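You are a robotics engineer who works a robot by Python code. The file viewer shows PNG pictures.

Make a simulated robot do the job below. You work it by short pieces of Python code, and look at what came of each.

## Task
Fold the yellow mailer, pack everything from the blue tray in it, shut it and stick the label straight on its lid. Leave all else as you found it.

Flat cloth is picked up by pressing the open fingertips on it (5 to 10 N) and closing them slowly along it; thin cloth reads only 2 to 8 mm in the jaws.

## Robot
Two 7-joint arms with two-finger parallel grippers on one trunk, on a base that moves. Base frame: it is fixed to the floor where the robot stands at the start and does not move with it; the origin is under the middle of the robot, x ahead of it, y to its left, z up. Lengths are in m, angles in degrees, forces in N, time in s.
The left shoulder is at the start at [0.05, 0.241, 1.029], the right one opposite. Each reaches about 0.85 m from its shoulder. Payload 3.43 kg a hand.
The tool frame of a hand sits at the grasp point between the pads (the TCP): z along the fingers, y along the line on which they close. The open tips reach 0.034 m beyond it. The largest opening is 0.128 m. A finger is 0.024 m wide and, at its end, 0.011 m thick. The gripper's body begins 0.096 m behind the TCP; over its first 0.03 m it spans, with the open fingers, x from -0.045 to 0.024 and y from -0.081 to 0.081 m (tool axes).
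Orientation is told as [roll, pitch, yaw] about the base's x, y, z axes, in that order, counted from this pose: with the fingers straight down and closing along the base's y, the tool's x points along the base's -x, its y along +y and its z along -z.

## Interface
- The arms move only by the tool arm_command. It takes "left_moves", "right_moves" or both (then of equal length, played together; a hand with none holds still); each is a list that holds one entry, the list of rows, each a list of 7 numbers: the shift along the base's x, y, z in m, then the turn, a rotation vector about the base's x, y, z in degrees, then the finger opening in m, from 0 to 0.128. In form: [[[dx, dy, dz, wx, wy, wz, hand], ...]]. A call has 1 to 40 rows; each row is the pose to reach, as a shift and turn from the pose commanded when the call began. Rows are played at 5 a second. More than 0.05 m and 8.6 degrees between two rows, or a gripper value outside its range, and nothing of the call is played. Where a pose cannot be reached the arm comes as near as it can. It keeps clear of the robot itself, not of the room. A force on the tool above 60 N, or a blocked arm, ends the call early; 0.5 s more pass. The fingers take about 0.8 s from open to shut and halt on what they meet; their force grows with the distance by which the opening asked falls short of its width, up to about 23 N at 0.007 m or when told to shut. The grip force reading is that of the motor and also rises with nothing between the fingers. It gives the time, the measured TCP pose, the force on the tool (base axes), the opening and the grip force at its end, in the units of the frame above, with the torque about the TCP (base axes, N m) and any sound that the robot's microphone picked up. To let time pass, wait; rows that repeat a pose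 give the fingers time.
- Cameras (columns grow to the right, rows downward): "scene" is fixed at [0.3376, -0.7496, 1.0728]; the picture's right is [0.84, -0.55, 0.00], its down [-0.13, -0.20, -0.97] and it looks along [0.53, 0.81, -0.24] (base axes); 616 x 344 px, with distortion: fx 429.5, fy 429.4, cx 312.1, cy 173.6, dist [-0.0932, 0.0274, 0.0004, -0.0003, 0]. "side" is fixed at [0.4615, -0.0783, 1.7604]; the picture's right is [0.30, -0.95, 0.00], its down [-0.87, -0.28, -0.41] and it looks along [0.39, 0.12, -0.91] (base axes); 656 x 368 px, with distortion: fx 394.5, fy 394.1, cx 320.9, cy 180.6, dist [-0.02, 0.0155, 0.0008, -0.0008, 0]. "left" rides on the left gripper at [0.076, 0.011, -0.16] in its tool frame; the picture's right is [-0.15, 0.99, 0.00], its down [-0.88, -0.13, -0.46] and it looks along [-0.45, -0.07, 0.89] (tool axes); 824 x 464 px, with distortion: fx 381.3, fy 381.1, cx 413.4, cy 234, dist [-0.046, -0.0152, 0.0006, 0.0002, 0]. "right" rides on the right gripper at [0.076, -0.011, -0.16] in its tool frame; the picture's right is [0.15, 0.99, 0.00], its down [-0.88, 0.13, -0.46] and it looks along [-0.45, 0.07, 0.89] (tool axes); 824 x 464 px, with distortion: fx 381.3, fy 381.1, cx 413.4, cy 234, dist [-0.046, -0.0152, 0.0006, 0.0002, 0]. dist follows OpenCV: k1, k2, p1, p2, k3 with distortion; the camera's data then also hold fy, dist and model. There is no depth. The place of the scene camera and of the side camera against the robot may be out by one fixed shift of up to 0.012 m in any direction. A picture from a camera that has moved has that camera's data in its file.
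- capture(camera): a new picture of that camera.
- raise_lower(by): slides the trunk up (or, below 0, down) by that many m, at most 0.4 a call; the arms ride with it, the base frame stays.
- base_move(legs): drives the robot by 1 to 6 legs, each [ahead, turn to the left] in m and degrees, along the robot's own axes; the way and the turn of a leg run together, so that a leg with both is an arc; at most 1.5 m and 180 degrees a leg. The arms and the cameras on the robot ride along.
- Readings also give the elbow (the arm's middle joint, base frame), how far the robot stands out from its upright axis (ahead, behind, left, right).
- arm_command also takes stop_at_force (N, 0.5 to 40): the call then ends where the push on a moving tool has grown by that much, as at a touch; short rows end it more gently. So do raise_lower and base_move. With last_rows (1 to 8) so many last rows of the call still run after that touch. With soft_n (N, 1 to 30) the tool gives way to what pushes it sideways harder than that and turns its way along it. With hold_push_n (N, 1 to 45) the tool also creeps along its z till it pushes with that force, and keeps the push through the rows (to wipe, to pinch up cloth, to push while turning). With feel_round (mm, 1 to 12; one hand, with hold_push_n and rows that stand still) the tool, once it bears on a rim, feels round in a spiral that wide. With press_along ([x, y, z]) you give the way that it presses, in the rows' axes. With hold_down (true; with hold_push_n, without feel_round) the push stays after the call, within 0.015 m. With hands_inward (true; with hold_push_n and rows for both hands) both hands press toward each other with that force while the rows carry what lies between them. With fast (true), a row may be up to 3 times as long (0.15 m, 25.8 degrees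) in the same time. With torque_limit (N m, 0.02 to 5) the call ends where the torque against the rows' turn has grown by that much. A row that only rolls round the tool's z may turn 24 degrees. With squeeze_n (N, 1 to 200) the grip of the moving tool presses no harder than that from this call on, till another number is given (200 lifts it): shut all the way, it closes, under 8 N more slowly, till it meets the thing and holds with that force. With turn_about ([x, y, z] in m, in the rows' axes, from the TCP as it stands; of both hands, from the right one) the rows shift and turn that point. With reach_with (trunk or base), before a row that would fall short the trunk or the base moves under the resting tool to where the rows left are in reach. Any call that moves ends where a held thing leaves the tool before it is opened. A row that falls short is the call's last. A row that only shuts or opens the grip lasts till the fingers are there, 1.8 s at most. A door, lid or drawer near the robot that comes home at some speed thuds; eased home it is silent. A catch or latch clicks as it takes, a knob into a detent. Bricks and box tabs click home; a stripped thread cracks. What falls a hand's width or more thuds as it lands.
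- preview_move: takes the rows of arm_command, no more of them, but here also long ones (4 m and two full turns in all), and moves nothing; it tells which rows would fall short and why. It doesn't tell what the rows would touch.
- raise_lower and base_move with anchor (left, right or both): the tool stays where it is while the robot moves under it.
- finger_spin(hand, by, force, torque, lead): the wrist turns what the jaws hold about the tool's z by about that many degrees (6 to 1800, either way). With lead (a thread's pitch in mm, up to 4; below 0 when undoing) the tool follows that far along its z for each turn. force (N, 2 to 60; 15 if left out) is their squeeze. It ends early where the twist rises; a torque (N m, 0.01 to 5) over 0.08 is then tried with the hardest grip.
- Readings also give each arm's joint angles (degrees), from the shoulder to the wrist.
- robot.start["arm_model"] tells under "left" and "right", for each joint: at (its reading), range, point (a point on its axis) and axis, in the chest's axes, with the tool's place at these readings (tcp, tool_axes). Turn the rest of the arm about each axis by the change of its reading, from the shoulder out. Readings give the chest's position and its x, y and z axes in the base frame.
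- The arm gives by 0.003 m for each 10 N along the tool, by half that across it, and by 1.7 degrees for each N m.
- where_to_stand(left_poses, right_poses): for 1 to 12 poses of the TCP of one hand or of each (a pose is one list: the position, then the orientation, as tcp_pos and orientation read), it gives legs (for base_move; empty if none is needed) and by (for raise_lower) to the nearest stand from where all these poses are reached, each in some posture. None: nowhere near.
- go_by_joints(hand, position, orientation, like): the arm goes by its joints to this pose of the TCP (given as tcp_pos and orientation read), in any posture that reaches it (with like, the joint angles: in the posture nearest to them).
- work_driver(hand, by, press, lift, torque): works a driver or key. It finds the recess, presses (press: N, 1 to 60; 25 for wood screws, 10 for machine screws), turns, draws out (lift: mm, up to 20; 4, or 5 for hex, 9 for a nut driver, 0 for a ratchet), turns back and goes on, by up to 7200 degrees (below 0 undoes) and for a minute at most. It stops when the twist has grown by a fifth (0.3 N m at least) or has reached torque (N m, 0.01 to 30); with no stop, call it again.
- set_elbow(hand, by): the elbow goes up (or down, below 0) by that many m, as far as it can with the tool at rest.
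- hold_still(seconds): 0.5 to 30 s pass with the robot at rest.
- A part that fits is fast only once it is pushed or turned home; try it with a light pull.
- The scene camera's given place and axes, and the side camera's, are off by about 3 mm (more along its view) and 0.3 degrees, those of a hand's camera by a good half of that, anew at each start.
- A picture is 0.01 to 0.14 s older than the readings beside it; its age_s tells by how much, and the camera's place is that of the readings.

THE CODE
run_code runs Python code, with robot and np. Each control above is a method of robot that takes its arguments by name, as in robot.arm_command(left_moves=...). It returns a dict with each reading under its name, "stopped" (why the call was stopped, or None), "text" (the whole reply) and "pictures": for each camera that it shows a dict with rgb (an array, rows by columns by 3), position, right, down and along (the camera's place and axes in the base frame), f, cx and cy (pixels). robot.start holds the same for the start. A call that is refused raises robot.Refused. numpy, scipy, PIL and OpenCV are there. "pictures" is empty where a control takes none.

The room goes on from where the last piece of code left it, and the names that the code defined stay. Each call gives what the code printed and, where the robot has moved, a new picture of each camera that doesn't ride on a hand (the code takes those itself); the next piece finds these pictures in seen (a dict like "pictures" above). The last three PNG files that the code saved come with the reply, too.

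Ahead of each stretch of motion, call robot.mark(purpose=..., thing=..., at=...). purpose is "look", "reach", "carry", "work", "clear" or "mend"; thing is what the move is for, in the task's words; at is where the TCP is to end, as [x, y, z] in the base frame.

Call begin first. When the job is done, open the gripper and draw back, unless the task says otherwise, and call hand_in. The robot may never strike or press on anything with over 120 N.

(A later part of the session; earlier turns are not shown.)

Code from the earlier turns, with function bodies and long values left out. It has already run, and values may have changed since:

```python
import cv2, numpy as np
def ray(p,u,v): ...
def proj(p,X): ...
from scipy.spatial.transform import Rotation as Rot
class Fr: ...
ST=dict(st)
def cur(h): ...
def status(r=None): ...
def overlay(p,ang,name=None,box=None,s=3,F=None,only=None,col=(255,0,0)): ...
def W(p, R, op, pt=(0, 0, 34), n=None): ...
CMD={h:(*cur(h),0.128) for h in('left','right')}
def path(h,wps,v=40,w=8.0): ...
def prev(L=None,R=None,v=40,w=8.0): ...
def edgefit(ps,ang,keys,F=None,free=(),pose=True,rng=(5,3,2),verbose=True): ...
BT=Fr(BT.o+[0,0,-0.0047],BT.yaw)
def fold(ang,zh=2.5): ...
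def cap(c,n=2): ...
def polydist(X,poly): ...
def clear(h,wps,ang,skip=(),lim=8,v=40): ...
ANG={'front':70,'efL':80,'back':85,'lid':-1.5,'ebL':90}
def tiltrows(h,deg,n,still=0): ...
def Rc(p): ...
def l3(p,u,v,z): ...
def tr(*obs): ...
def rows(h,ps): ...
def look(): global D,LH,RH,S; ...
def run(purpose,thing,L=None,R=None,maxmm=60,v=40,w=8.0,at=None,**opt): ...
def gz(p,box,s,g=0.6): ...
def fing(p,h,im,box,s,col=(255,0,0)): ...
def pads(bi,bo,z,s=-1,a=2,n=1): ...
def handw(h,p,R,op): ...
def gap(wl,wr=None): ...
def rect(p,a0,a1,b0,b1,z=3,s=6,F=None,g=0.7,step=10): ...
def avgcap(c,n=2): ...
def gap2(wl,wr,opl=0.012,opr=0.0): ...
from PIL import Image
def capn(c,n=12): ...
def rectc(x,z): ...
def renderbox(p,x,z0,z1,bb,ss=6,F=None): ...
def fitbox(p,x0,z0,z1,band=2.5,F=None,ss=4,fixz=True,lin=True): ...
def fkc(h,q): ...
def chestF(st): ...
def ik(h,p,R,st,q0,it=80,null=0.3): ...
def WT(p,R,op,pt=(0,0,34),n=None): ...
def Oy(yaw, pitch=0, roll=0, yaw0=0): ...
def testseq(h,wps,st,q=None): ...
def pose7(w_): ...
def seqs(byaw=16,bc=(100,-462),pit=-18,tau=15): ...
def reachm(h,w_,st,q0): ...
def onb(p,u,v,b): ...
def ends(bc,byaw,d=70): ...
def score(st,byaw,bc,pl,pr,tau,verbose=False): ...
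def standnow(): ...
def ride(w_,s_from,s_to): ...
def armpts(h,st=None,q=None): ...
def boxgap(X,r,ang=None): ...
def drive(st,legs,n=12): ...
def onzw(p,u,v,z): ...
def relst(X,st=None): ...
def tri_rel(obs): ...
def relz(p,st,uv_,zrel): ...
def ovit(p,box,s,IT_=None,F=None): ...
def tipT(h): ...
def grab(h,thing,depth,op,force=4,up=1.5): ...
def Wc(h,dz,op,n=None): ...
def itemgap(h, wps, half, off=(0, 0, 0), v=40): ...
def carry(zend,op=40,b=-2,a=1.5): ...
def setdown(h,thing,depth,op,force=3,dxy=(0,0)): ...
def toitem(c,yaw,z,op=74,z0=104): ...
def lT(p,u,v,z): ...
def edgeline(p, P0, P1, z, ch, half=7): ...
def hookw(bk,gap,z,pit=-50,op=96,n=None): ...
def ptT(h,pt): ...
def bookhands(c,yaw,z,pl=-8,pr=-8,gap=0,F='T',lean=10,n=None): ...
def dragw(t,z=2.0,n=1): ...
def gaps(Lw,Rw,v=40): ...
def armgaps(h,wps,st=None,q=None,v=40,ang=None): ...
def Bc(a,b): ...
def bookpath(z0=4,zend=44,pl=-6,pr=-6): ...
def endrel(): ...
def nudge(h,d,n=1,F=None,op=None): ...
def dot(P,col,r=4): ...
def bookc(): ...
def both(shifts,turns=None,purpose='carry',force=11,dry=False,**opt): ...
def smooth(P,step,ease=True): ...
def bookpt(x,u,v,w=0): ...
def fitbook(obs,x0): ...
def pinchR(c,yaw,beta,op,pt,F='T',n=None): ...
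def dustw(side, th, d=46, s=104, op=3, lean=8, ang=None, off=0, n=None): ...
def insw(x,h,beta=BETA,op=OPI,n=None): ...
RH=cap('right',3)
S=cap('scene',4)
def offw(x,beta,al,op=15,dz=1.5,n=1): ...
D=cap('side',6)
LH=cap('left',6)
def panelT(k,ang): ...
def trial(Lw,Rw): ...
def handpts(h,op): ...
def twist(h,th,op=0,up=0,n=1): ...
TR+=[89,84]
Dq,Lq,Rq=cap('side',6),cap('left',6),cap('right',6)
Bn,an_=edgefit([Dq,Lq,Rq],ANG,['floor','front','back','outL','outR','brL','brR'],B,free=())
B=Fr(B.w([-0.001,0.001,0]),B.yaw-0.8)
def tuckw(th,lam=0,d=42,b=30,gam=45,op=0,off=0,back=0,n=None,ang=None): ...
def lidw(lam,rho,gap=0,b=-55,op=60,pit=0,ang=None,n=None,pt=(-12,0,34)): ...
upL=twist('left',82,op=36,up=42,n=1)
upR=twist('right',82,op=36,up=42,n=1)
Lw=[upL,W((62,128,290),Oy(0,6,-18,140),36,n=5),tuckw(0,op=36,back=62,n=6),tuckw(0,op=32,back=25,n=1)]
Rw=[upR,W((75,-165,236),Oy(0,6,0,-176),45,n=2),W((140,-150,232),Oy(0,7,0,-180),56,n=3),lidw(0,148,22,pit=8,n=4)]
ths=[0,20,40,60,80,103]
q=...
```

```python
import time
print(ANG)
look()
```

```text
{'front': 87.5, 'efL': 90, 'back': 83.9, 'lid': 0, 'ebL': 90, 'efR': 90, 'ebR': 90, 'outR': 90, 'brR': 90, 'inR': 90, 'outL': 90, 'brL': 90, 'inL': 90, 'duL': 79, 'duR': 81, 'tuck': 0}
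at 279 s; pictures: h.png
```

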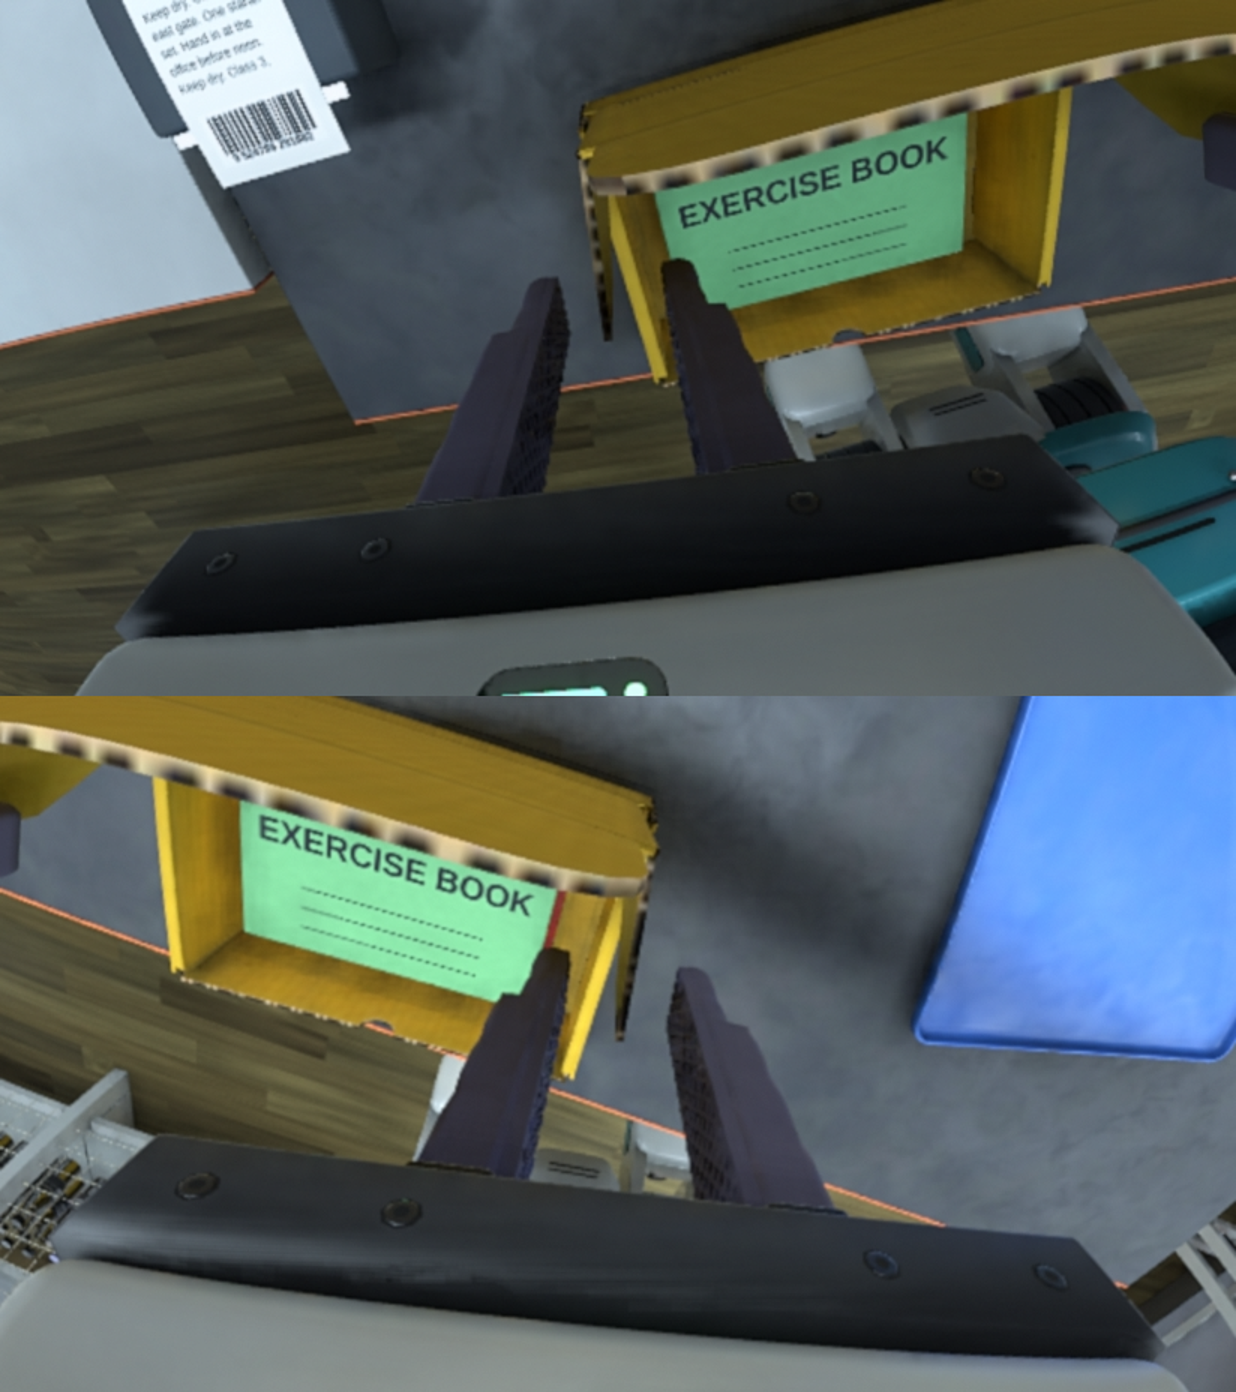

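```python
from PIL import Image
Image.fromarray(D['rgb']).resize((1312,736),Image.LANCZOS).save('a.png')
Image.fromarray(S['rgb']).resize((1232,688),Image.LANCZOS).save('b.png')
```

```text
at 279 s; pictures: a.png, b.png
```

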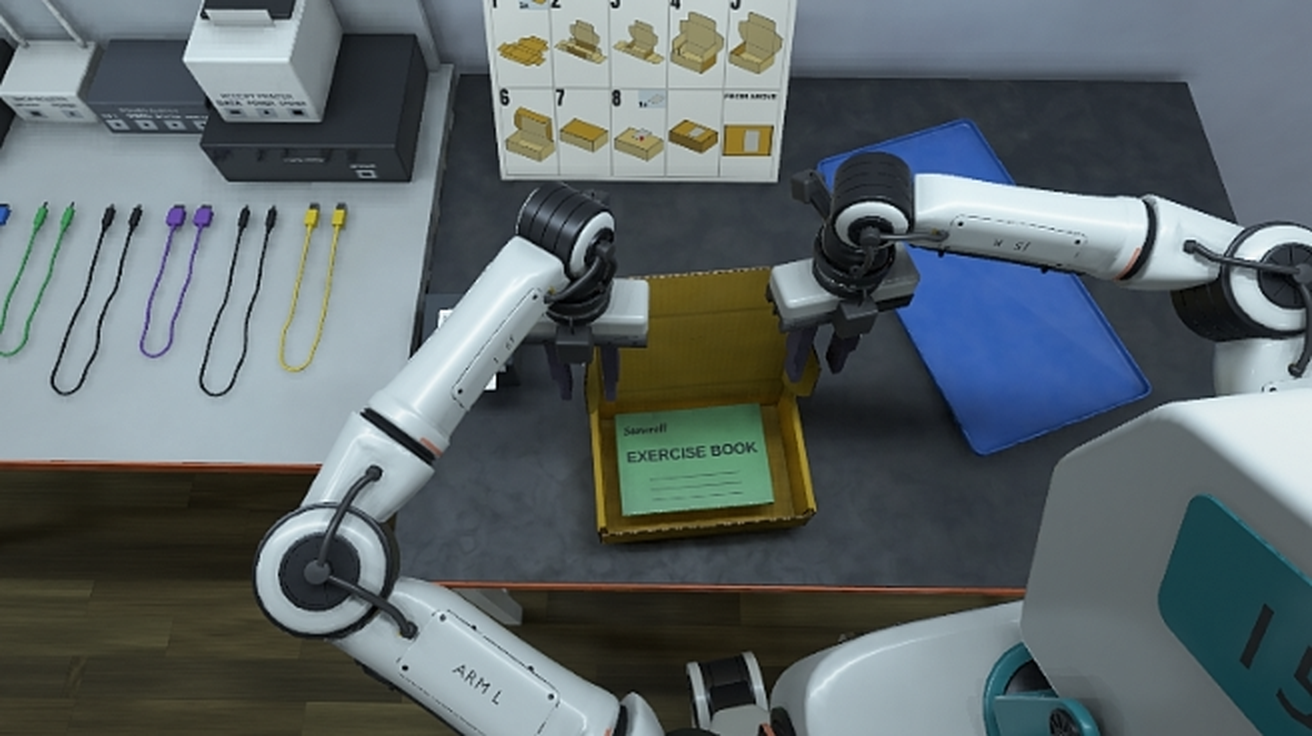

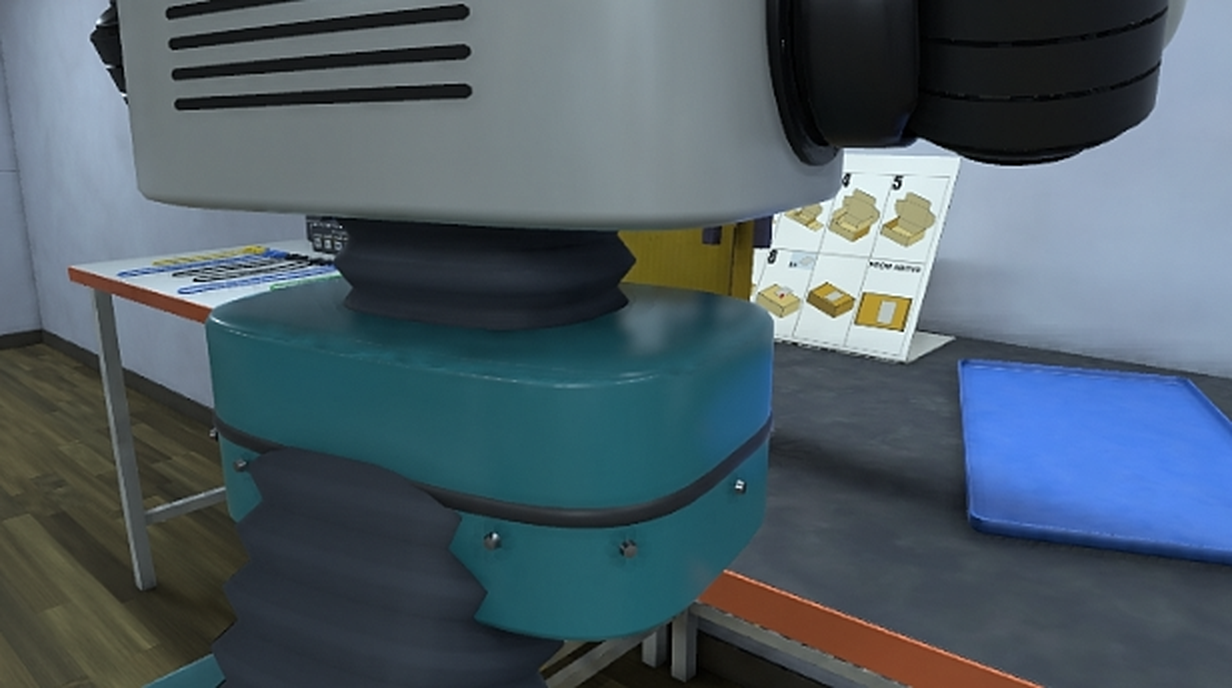

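```python
def sidew(th,lam,d=44,bt=-86,op=0,off=0,be=None,n=None,gam=90,lag=0):
    an=dict(ANG,tuck=th,lid=lam)
    if be is not None: an['back']=be
    R,t=panelT('tuck',an); ed,eb,en=R[:,0],R[:,1],R[:,2]; g=np.radians(gam)
    z=-ed*np.cos(g)+eb*np.sin(g); x=-ed*np.sin(g)-eb*np.cos(g)
    Rt=np.c_[x,np.cross(z,x),z]
    if lag: Rt=Rot.from_rotvec(-eb*np.radians(lag)).as_matrix()@Rt
    return W(R@np.array([315+d,bt,1.5+off])+t,Rt,op,n=n)
status()
upR=twist('right',82,op=36,up=42); upL=twist('left',82,op=36,up=42)
pre=sidew(0,0,bt=-135,op=30)
print(B.l(pre['p'])*1000, (B.R.T@pre['R']).round(2))
seq=[(0,0),(20,12),(40,24),(60,36),(78,50),(90,62),(97,71),(97,76)]
ws=[upR,pre]+[sidew(t,l) for t,l in seq]
trial(None,ws)
q=ST['right_joint angles']; st=standnow()
for p,R,o in path('right',ws,40)[::3]:
    q,err,mg,el=ik('right',p,R,st,q,it=40); print((B.l(p)*1000).round(0),np.round(q),round(err,1),round(mg),el.round(0))
```

```text
left tcp [ 46.9 120.8 224.5] tip [ 43.3 120.7 190.7] rpy [  0.9  -6.1 172.7] F [ 1.4 -0.3  0.1] M [ 0.03 -0.02 -0.01] op 0.0358 0.1 q [116.3, 48.6, -104.9, 94.6, -68.5, 98.5, 32.5]
  right tcp [  51.7 -124.7  225.7] tip [  48.  -124.7  191.9] rpy [  -1.    -6.2 -171. ] F [0.2 1.  0. ] M [-0.01  0.04  0.  ] op 0.0359 0.0 q [111.3, 6.2, -96.9, 77.4, -62.3, 92.1, 66.1]
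[ 111.98261774 -169.          278.32251543] [[-0.11 -0.99 -0.  ]
 [-0.    0.    1.  ]
 [-0.99  0.11 -0.  ]]
every row is in reach
[  58. -123.  266.] [116.   5. -97.  73. -58.  95.  63.] 0.0 20 [ -26. -398.  475.]
[  68. -132.  269.] [110.  12. -95.  69. -48.  92.  70.] 0.0 23 [ -13. -437.  446.]
[  78. -140.  271.] [104.  21. -93.  70. -39.  86.  77.] 0.0 29 [  -8. -483.  412.]
[  88. -149.  273.] [ 97.  31. -90.  75. -30.  76.  85.] 0.0 39 [ -15. -533.  374.]
[  98. -157.  275.] [ 89.  41. -88.  84. -21.  62.  91.] 0.0 53 [ -36. -581.  337.]
[ 109. -166.  278.] [ 79.  49. -84.  96. -11.  44.  93.] 0.0 48 [ -66. -620.  303.]
[ 112. -120.  278.] [ 76.  45. -83.  99.  -8.  31.  94.] 0.0 45 [ -53. -599.  287.]
[  69. -120.  276.] [ 71.  48. -78. 109. -16.  26.  76.] 0.0 35 [ -70. -616.  271.]
[  29. -120.  263.] [ 63.  51. -74. 118. -26.  21.  58.] 0.0 26 [ -87. -628.  251.]
[  -6. -120.  243.] [ 54.  52. -70. 124. -36.  19.  38.] 0.0 20 [-106. -635.  227.]
[ -34. -120.  215.] [ 44.  52. -65. 127. -46.  18.  17.] 0.0 17 [-129. -638.  198.]
[ -52. -120.  180.] [ 31.  50. -59. 127. -54.  21.  -7.] 0.0 17 [-160. -634.  162.]
[ -65. -120.  143.] [ 18.  46. -52. 125. -59.  26. -35.] 0.0 19 [-196. -624.  129.]
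[ -69. -120.  103.] [  8.  40. -45. 119. -62.  33. -65.] 0.0 25 [-232. -607.  100.]
at 279 s; pictures: scene, side
```

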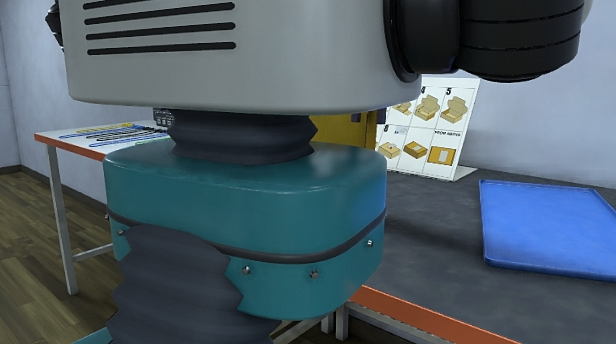

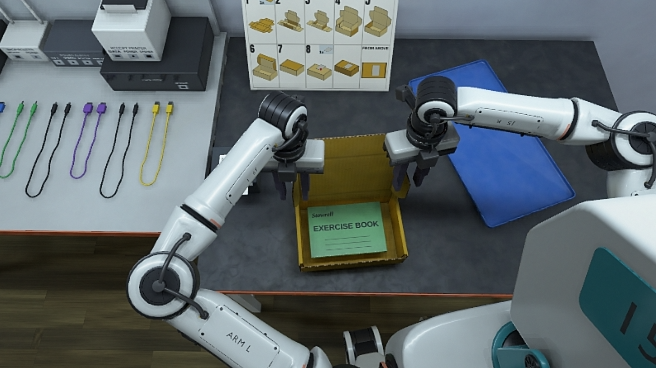

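```python
from scipy.spatial.transform import Slerp
def blend(w0,w1,f,d=(0,0,0),n=None):
    rv=Rot.from_matrix(w1['R']@w0['R'].T).as_rotvec()
    return dict(p=w0['p']+(w1['p']-w0['p'])*f+B.R@np.array(d,float)/1000,R=Rot.from_rotvec(rv*f).as_matrix()@w0['R'],op=w0['op']+(w1['op']-w0['op'])*f,n=n)
upR=twist('right',82,op=36,up=42,n=2); upL=twist('left',82,op=36,up=42,n=2)
pre=sidew(0,0,bt=-132,op=30)
Rw=[upR,blend(upR,pre,0.25,(0,-14,8)),blend(upR,pre,0.6,(0,-16,6)),pre]
waitL=W((-30,175,245),Oy(0,0,0,-180),40)
Lw=[upL,blend(upL,waitL,0.3,(0,0,6),n=3),dict(waitL,n=6)]
print('R');clear('right',Rw,ANG,lim=13)
print('L');clear('left',Lw,ANG,lim=13)
print(gaps(Lw,Rw)); prev(Lw,Rw)
print(armgaps('left',Lw)); print(armgaps('right',Rw))
print(ST['right_elbow'],BT.l(np.array(ST['right_elbow']))*1000)
```

```text
R
 row 14 ['fing-tuck 12']
 row 15 ['fing-tuck 11']
L
 row 1 ['fing-duL 13']
[97, 97, 113, 129, 147, 169, 188, 201, 206, 211, 217, 225, 232, 239, 248, 254, 257, 261, 266]
19 rows: every row is in reach
[(130, 18), (149, 16), (156, 17), (163, 17), (170, 16), (176, 16), (183, 16), (191, 16), (198, 15), (207, 15), (215, 14)]
[(129, 21), (148, 20), (151, 20), (156, 21), (163, 22), (171, 24), (177, 26), (185, 28), (192, 30), (201, 33), (209, 37), (218, 41), (222, 45), (226, 50), (230, 55), (233, 55), (236, 51), (238, 48), (238, 44)]
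[0.9001, -0.441, 1.2329] [ -14.27414536 -406.81236608  451.1       ]
at 279 s; pictures: scene, side
```

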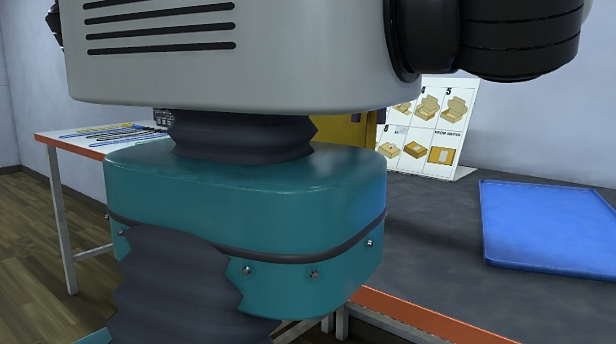

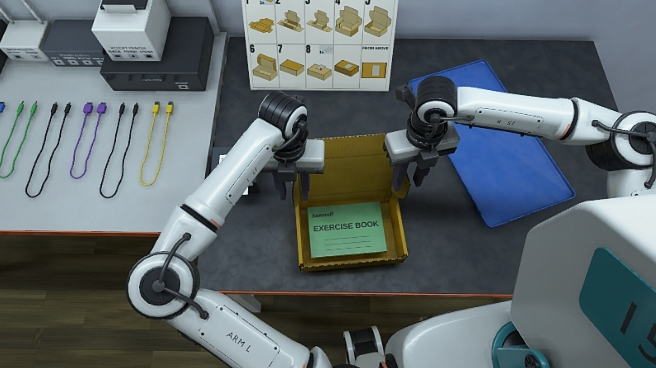

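```python
pre=sidew(0,0,bt=-134,op=30)
Rw=[upR,blend(upR,pre,0.25,(0,-15,8)),blend(upR,pre,0.65,(0,-19,6)),pre]
clear('right',Rw,ANG,lim=13)
run('reach','tuck flap of the yellow mailer',L=Lw,R=Rw,maxmm=160)
look(); print(BT.l(np.array(ST['right_elbow']))*1000)
overlay(RH,ANG,'a.png',box=(150,0,750,400),s=2,only=['lid','tuck','duR','back'])
```

```text
19 rows
t 283.9 stopped: None
  > left joints allow a turn about the tool's z of: [210.0, -130.0]
  > right joints allow a turn about the tool's z of: [120.0, -310.0]
  > stops so far: 2, the hardest at 68 N
  left tcp [-29.1 175.7 281.3] tip [-29.3 175.5 247.3] rpy [  0.3  -0.3 179.8] F [ 0.   0.6 -0.3] M [-0.    0.02 -0.05] op 0.0432 0.1 q [127.5, 66.6, -101.7, 109.5, -67.6, 106.5, 39.6]
  right tcp [ 111.5 -166.3  279.2] tip [ 111.5 -132.3  279.2] rpy [ 90.5 -84.   -0.5] F [0.4 1.2 0.2] M [ 0.03 -0.   -0.03] op 0.0309 0.1 q [72.4, 50.8, -77.8, 99.7, -11.5, 37.2, 96.5]
  resync left [0.9 0.7 2.3] 0.47
[ -76.78201786 -630.25465365  280.1       ]
at 284 s; pictures: scene, side, h.png, a.png
```

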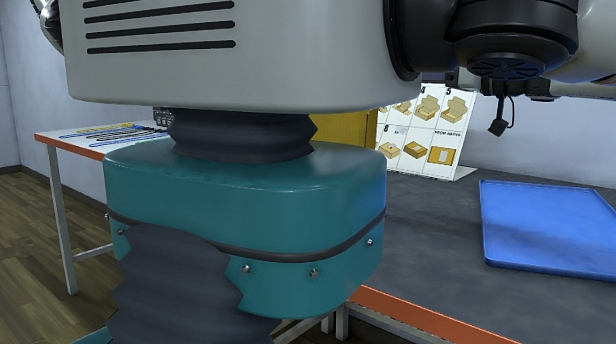

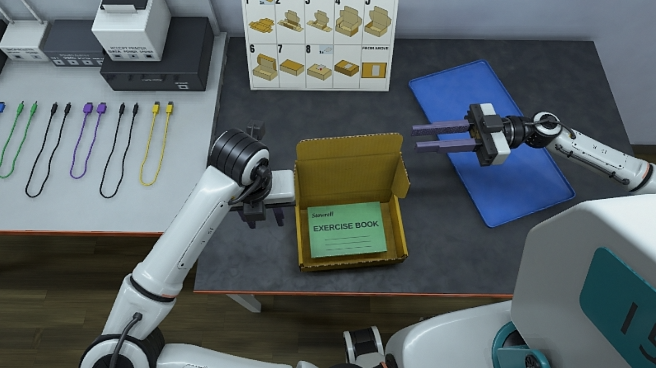

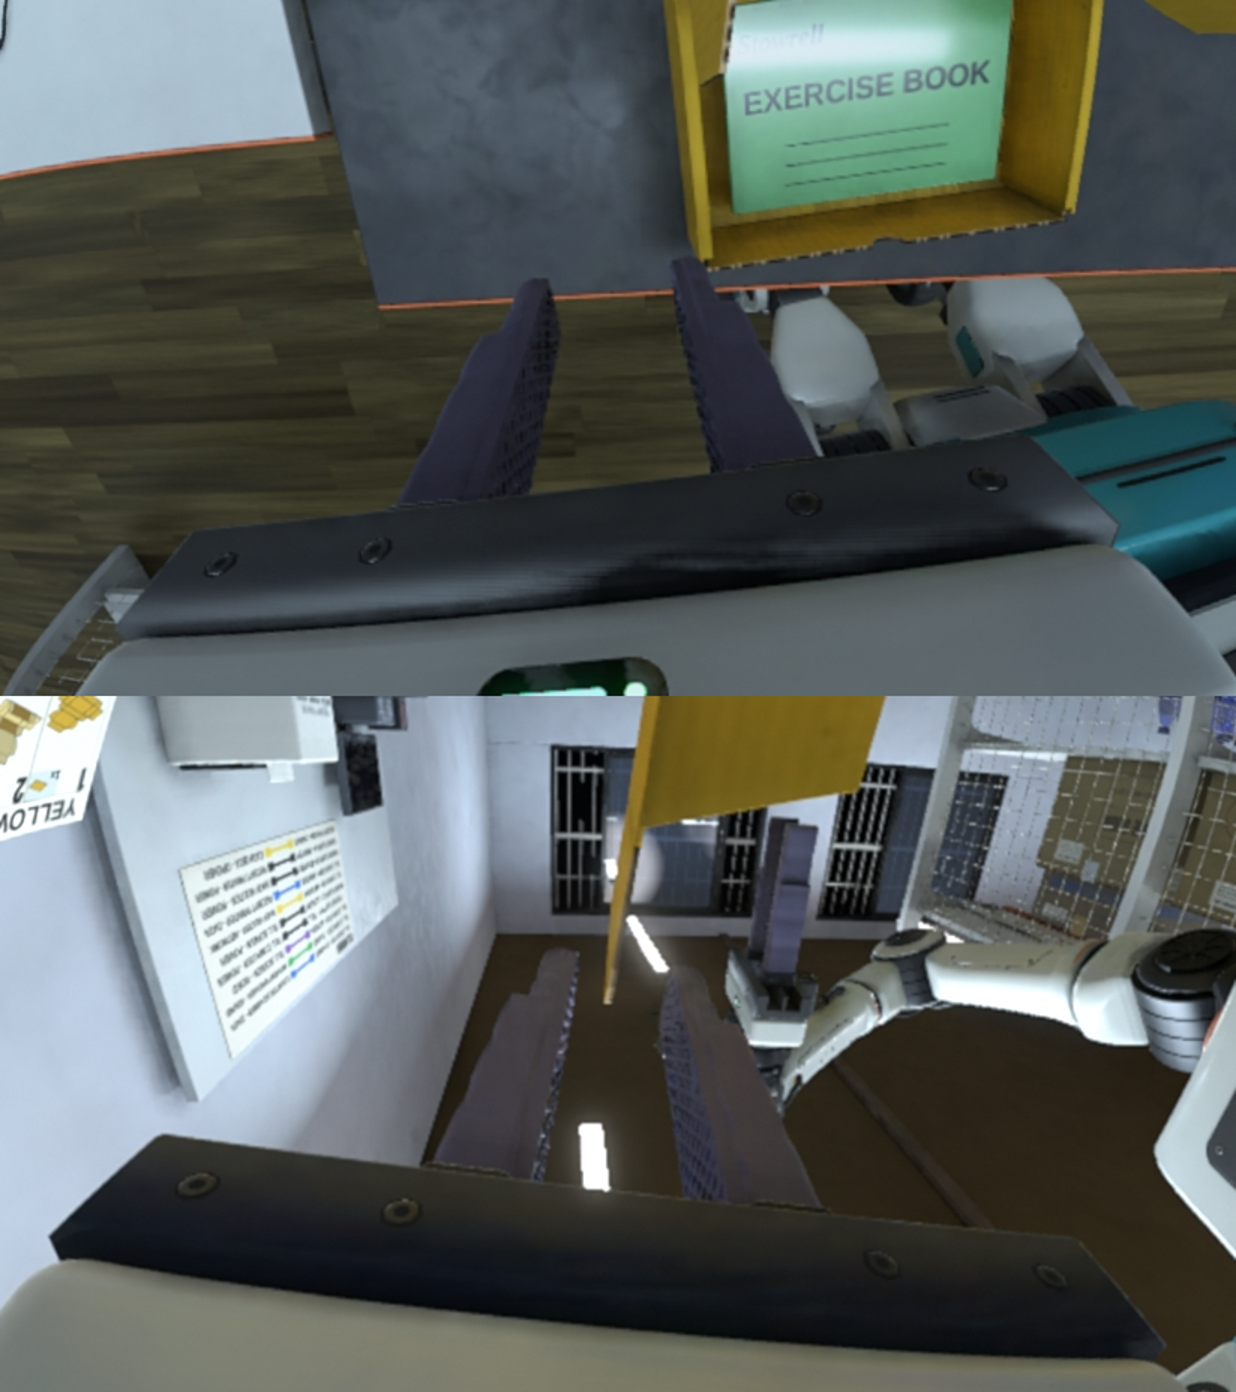

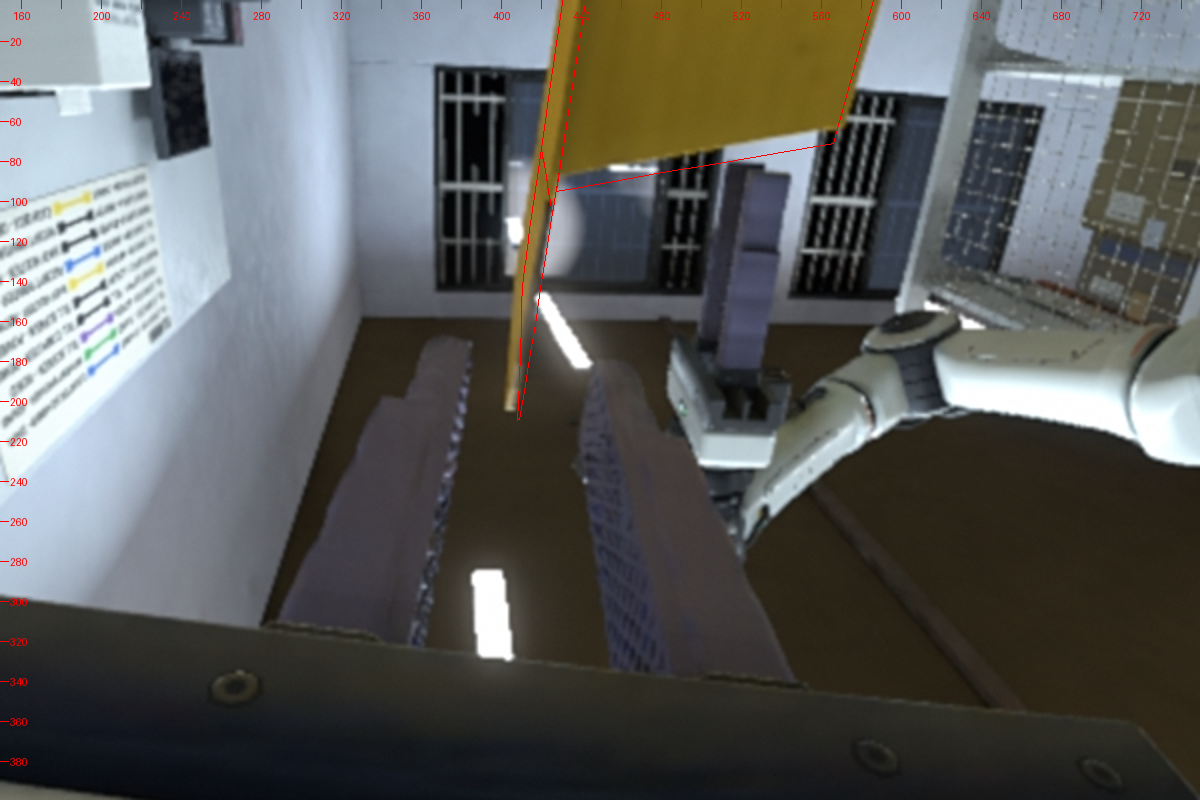

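```python
gz(RH,(380,40,600,220),6,0.8).save('a.png')
overlay(D,ANG,'b.png',box=(270,110,440,290),s=6)
overlay(LH,ANG,'c.png',box=(420,0,824,200),s=3)
```

```text
at 284 s; pictures: a.png, b.png, c.png
```

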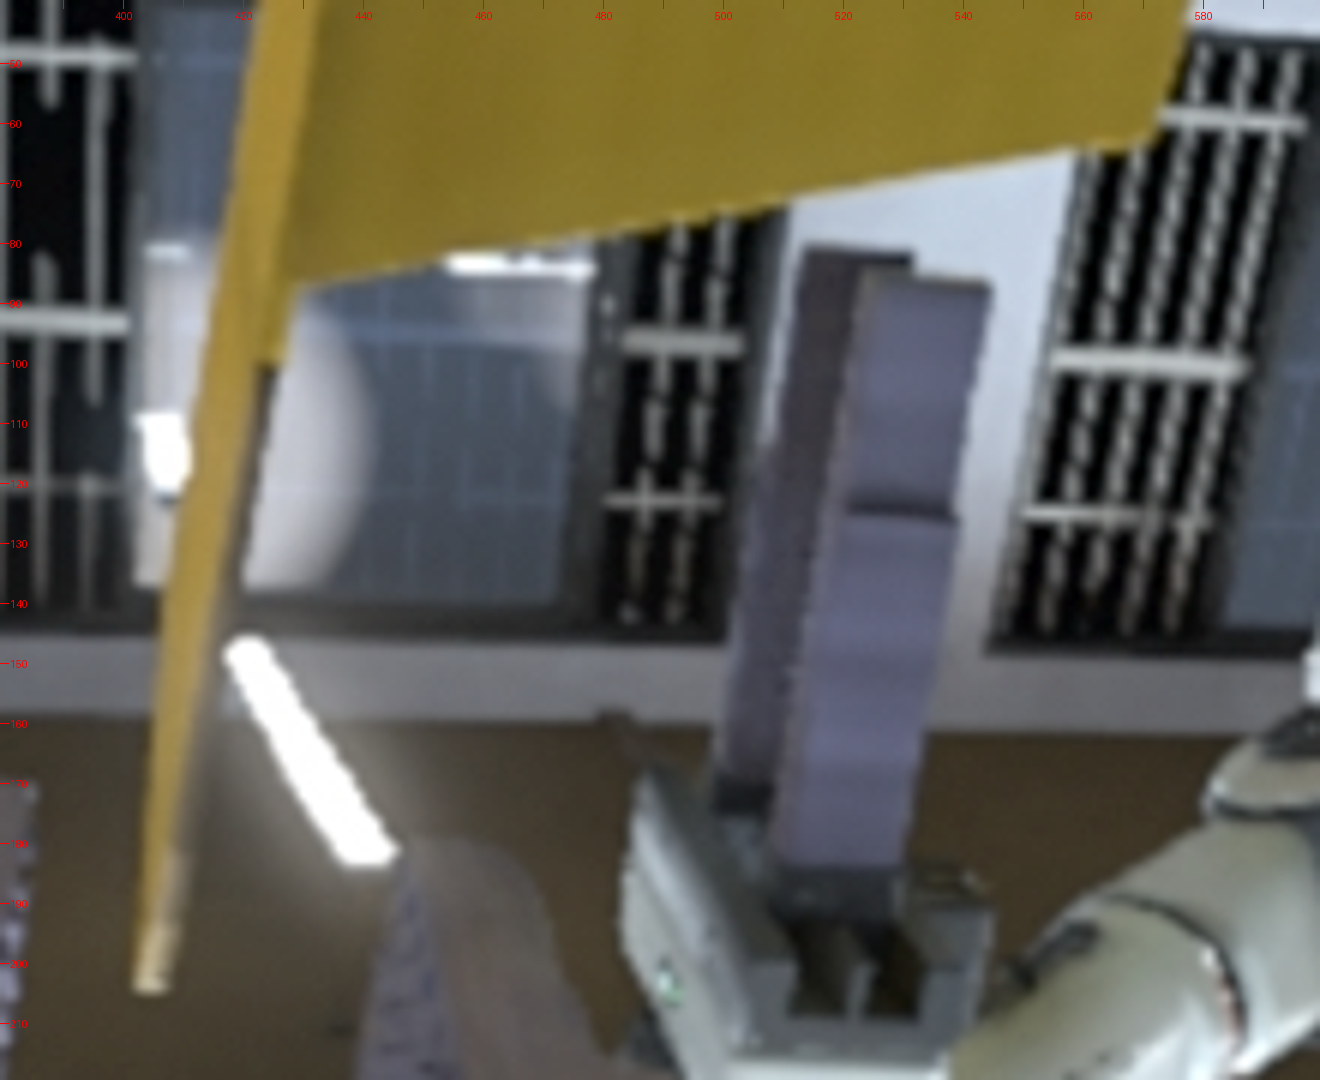

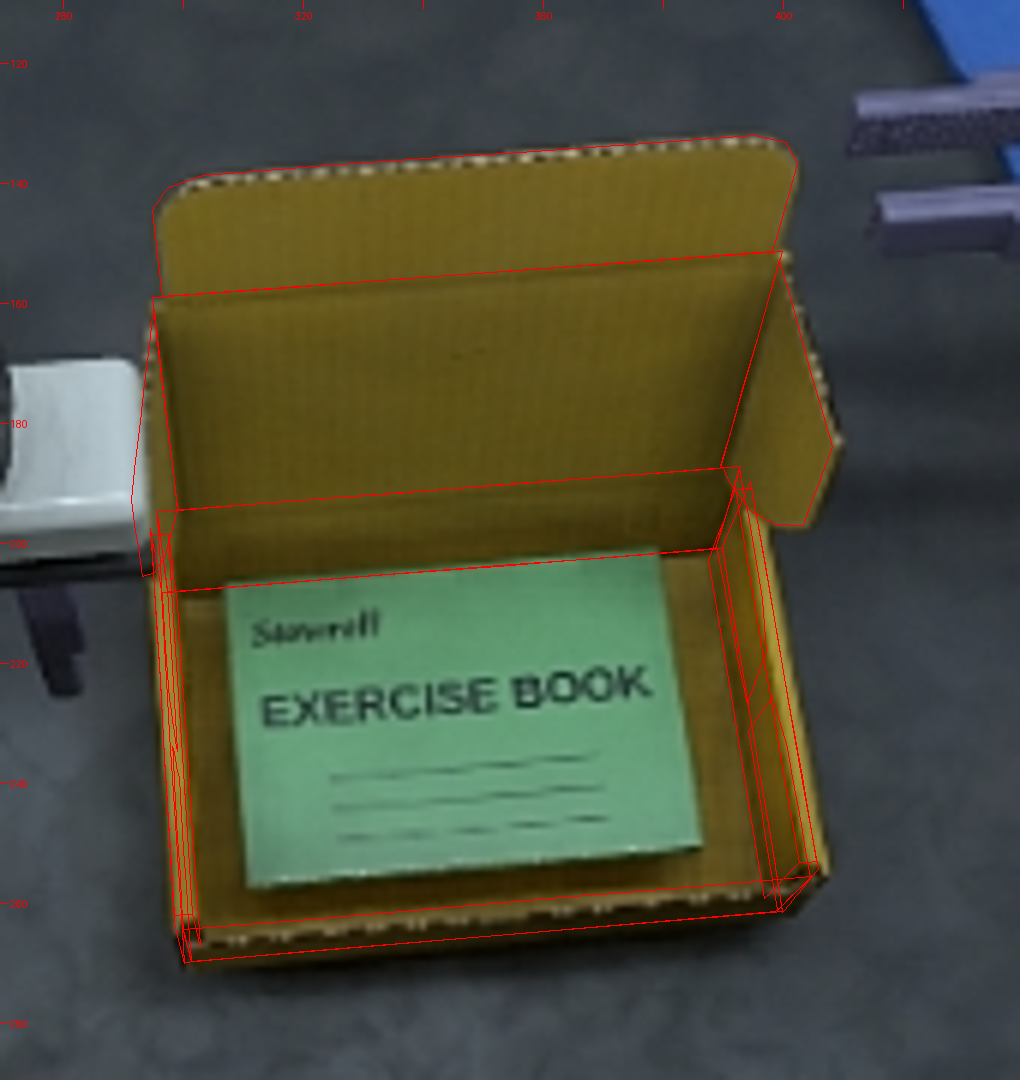

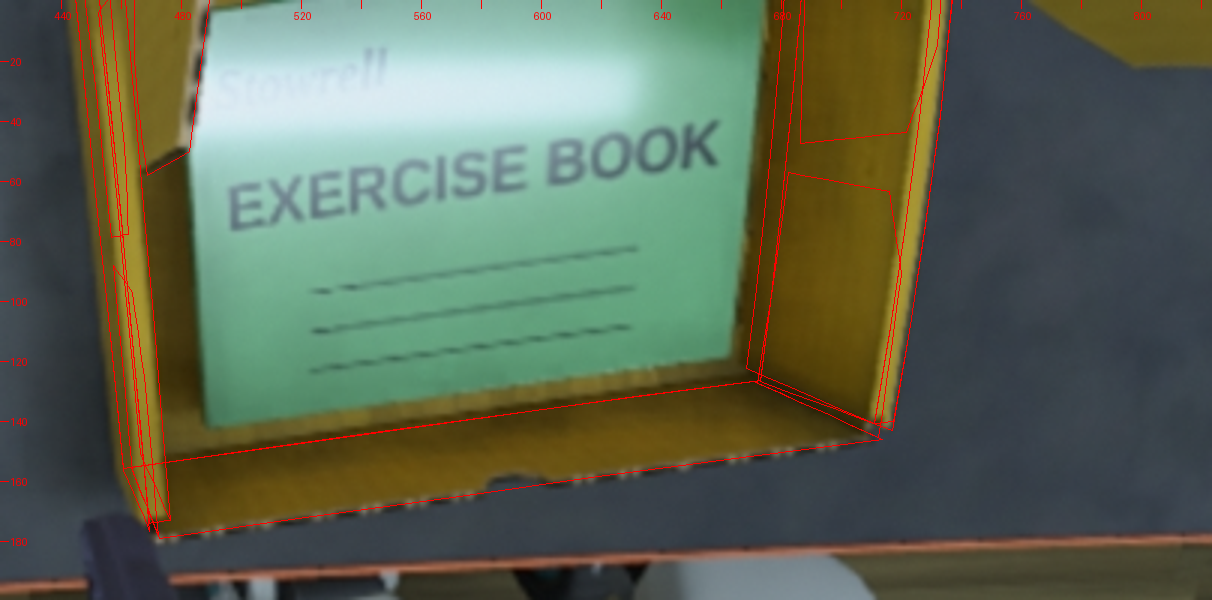

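```python
def lb(p,u,v,b):
    o,d=ray(p,u,v); ob=B.l(o)*1000; db=B.R.T@d; return (ob+db*(b-ob[1])/db[1]).round(1)
R_,t_=panelT('lid',ANG)
def tolid(X): return (R_.T@(X-t_)-np.array([156,0,2.5])).round(1)
for nm,(u,v),b in [('crease end',(424.5,99.5),-113.5),('dust root',(428,87.3),-115),('dust corner',(571.5,62.5),-125.5),('dust free',(578,40),-125.5),('tuck top',(404.5,204.8),-92),('tuck top',(404.5,204.8),-96)]:
    X=lb(RH,u,v,b); print(nm,X,tolid(X))
print(B.l(RH['position'])*1000)
print(fold(ANG)[0]['tuck'].round(1)); print(fold(ANG)[0]['duR'].round(1))
# finger corners in the picture
p,R=cur('right')
for sy in(-1,1):
  for x in(-12,12):
    print(sy,x,proj(RH,(p+R@np.array([x,sy*15.5,34])/1000)[None]).round(1),proj(RH,(p+R@np.array([x,sy*26.5,34])/1000)[None]).round(1))
```

```text
crease end [ 107.2 -113.5  230.9] [ 155.3 -113.5   -1.3]
dust root [ 105.7 -115.   224.5] [ 148.8 -115.    -0.5]
dust corner [  36.6 -125.5  208.5] [ 125.6 -125.5   66.5]
dust free [  35.5 -125.5  198.3] [ 115.3 -125.5   66.5]
tuck top [116.5 -92.  301.4] [226.4 -92.   -3. ]
tuck top [116.4 -96.  299.7] [224.7 -96.   -3.1]
[ 113.66170253 -326.37059729  202.45226224]
[[ 106.3 -110.   234.7]
 [ 111.9 -110.   287.4]
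 [ 113.2 -104.   299.3]
 [ 113.8  -92.   304.8]
 [ 113.8   92.   304.8]
 [ 113.2  104.   299.3]
 [ 111.9  110.   287.4]
 [ 106.3  110.   234.7]]
[[  89.6 -113.5   78.6]
 [  77.8 -115.5   83.9]
 [  60.4 -118.4   97.8]
 [  45.1 -121.2  121.5]
 [  31.5 -123.9  153.2]
 [  37.9 -123.9  212.8]
 [ 105.7 -113.5  228.7]]
-1 -12 [[382.5 212.5]] [[362.8 209.9]]
-1 12 [[387.3 171.5]] [[366.5 168.6]]
1 -12 [[437.4 219.7]] [[456.6 222.3]]
1 12 [[445.  179.4]] [[465.2 182.2]]
at 284 s; pictures: none, as the robot has not moved
```

```python
HZ=np.array([89.3,73.6])   # lid hinge in B (a,z), as the hand reads it
def plan(phi,th,d=43,bt=-86,op=0,lag=0,H=None,off=0,n=None):
    H=HZ if H is None else np.array(H,float); ph=np.radians(phi); ps=np.radians(phi-th)
    C=H+159*np.array([-np.cos(ph),np.sin(ph)]); ed=np.array([-np.cos(ps),np.sin(ps)]); eo=np.array([np.sin(ps),np.cos(ps)])  # eo: out of the tuck's outer face
    G=C+d*ed+off*eo; pl=ps-np.radians(lag)
    x=-np.array([-np.cos(pl),0,np.sin(pl)]); z=np.array([0,1.,0])
    return W((G[0],bt,G[1]),np.c_[x,np.cross(z,x),z],op,n=n)
w0=plan(96.2,-0.8,op=12,n=4)
print(B.l(w0['p'])*1000, B.l(CMD['right'][0])*1000)
wm=plan(96.2,-0.8,bt=-112,op=26,n=2)
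run('reach','tuck flap of the yellow mailer',R=[wm,dict(w0,n=2),dict(w0,op=0.0,n=1)],maxmm=70)
look(); gz(RH,(300,20,620,300),4,0.8).save('a.png')
```

```text
[ 111.71227932 -120.          274.34948779] [ 111.98261774 -168.          278.32251543]
5 rows
t 285.4 stopped: None
  > right joints allow a turn about the tool's z of: [130.0, -310.0]
  > stops so far: 2, the hardest at 68 N
  left tcp [-29.1 175.5 281.4] tip [-29.3 175.3 247.4] rpy [  0.3  -0.3 179.8] F [ 0.1  0.3 -0.5] M [ 0.01  0.03 -0.01] op 0.0401 0.0 q [127.5, 66.6, -101.7, 109.5, -67.6, 106.5, 39.6]
  right tcp [ 112.  -119.6  274.1] tip [112.  -85.6 274. ] rpy [ 88.8 -82.8   1.2] F [-0.3  0.8 -0.1] M [ 0.01 -0.04  0.  ] op 0.0022 22.9 q [73.5, 43.7, -79.7, 97.9, -12.7, 32.0, 98.1]
at 285 s; pictures: scene, side, h.png, a.png
```

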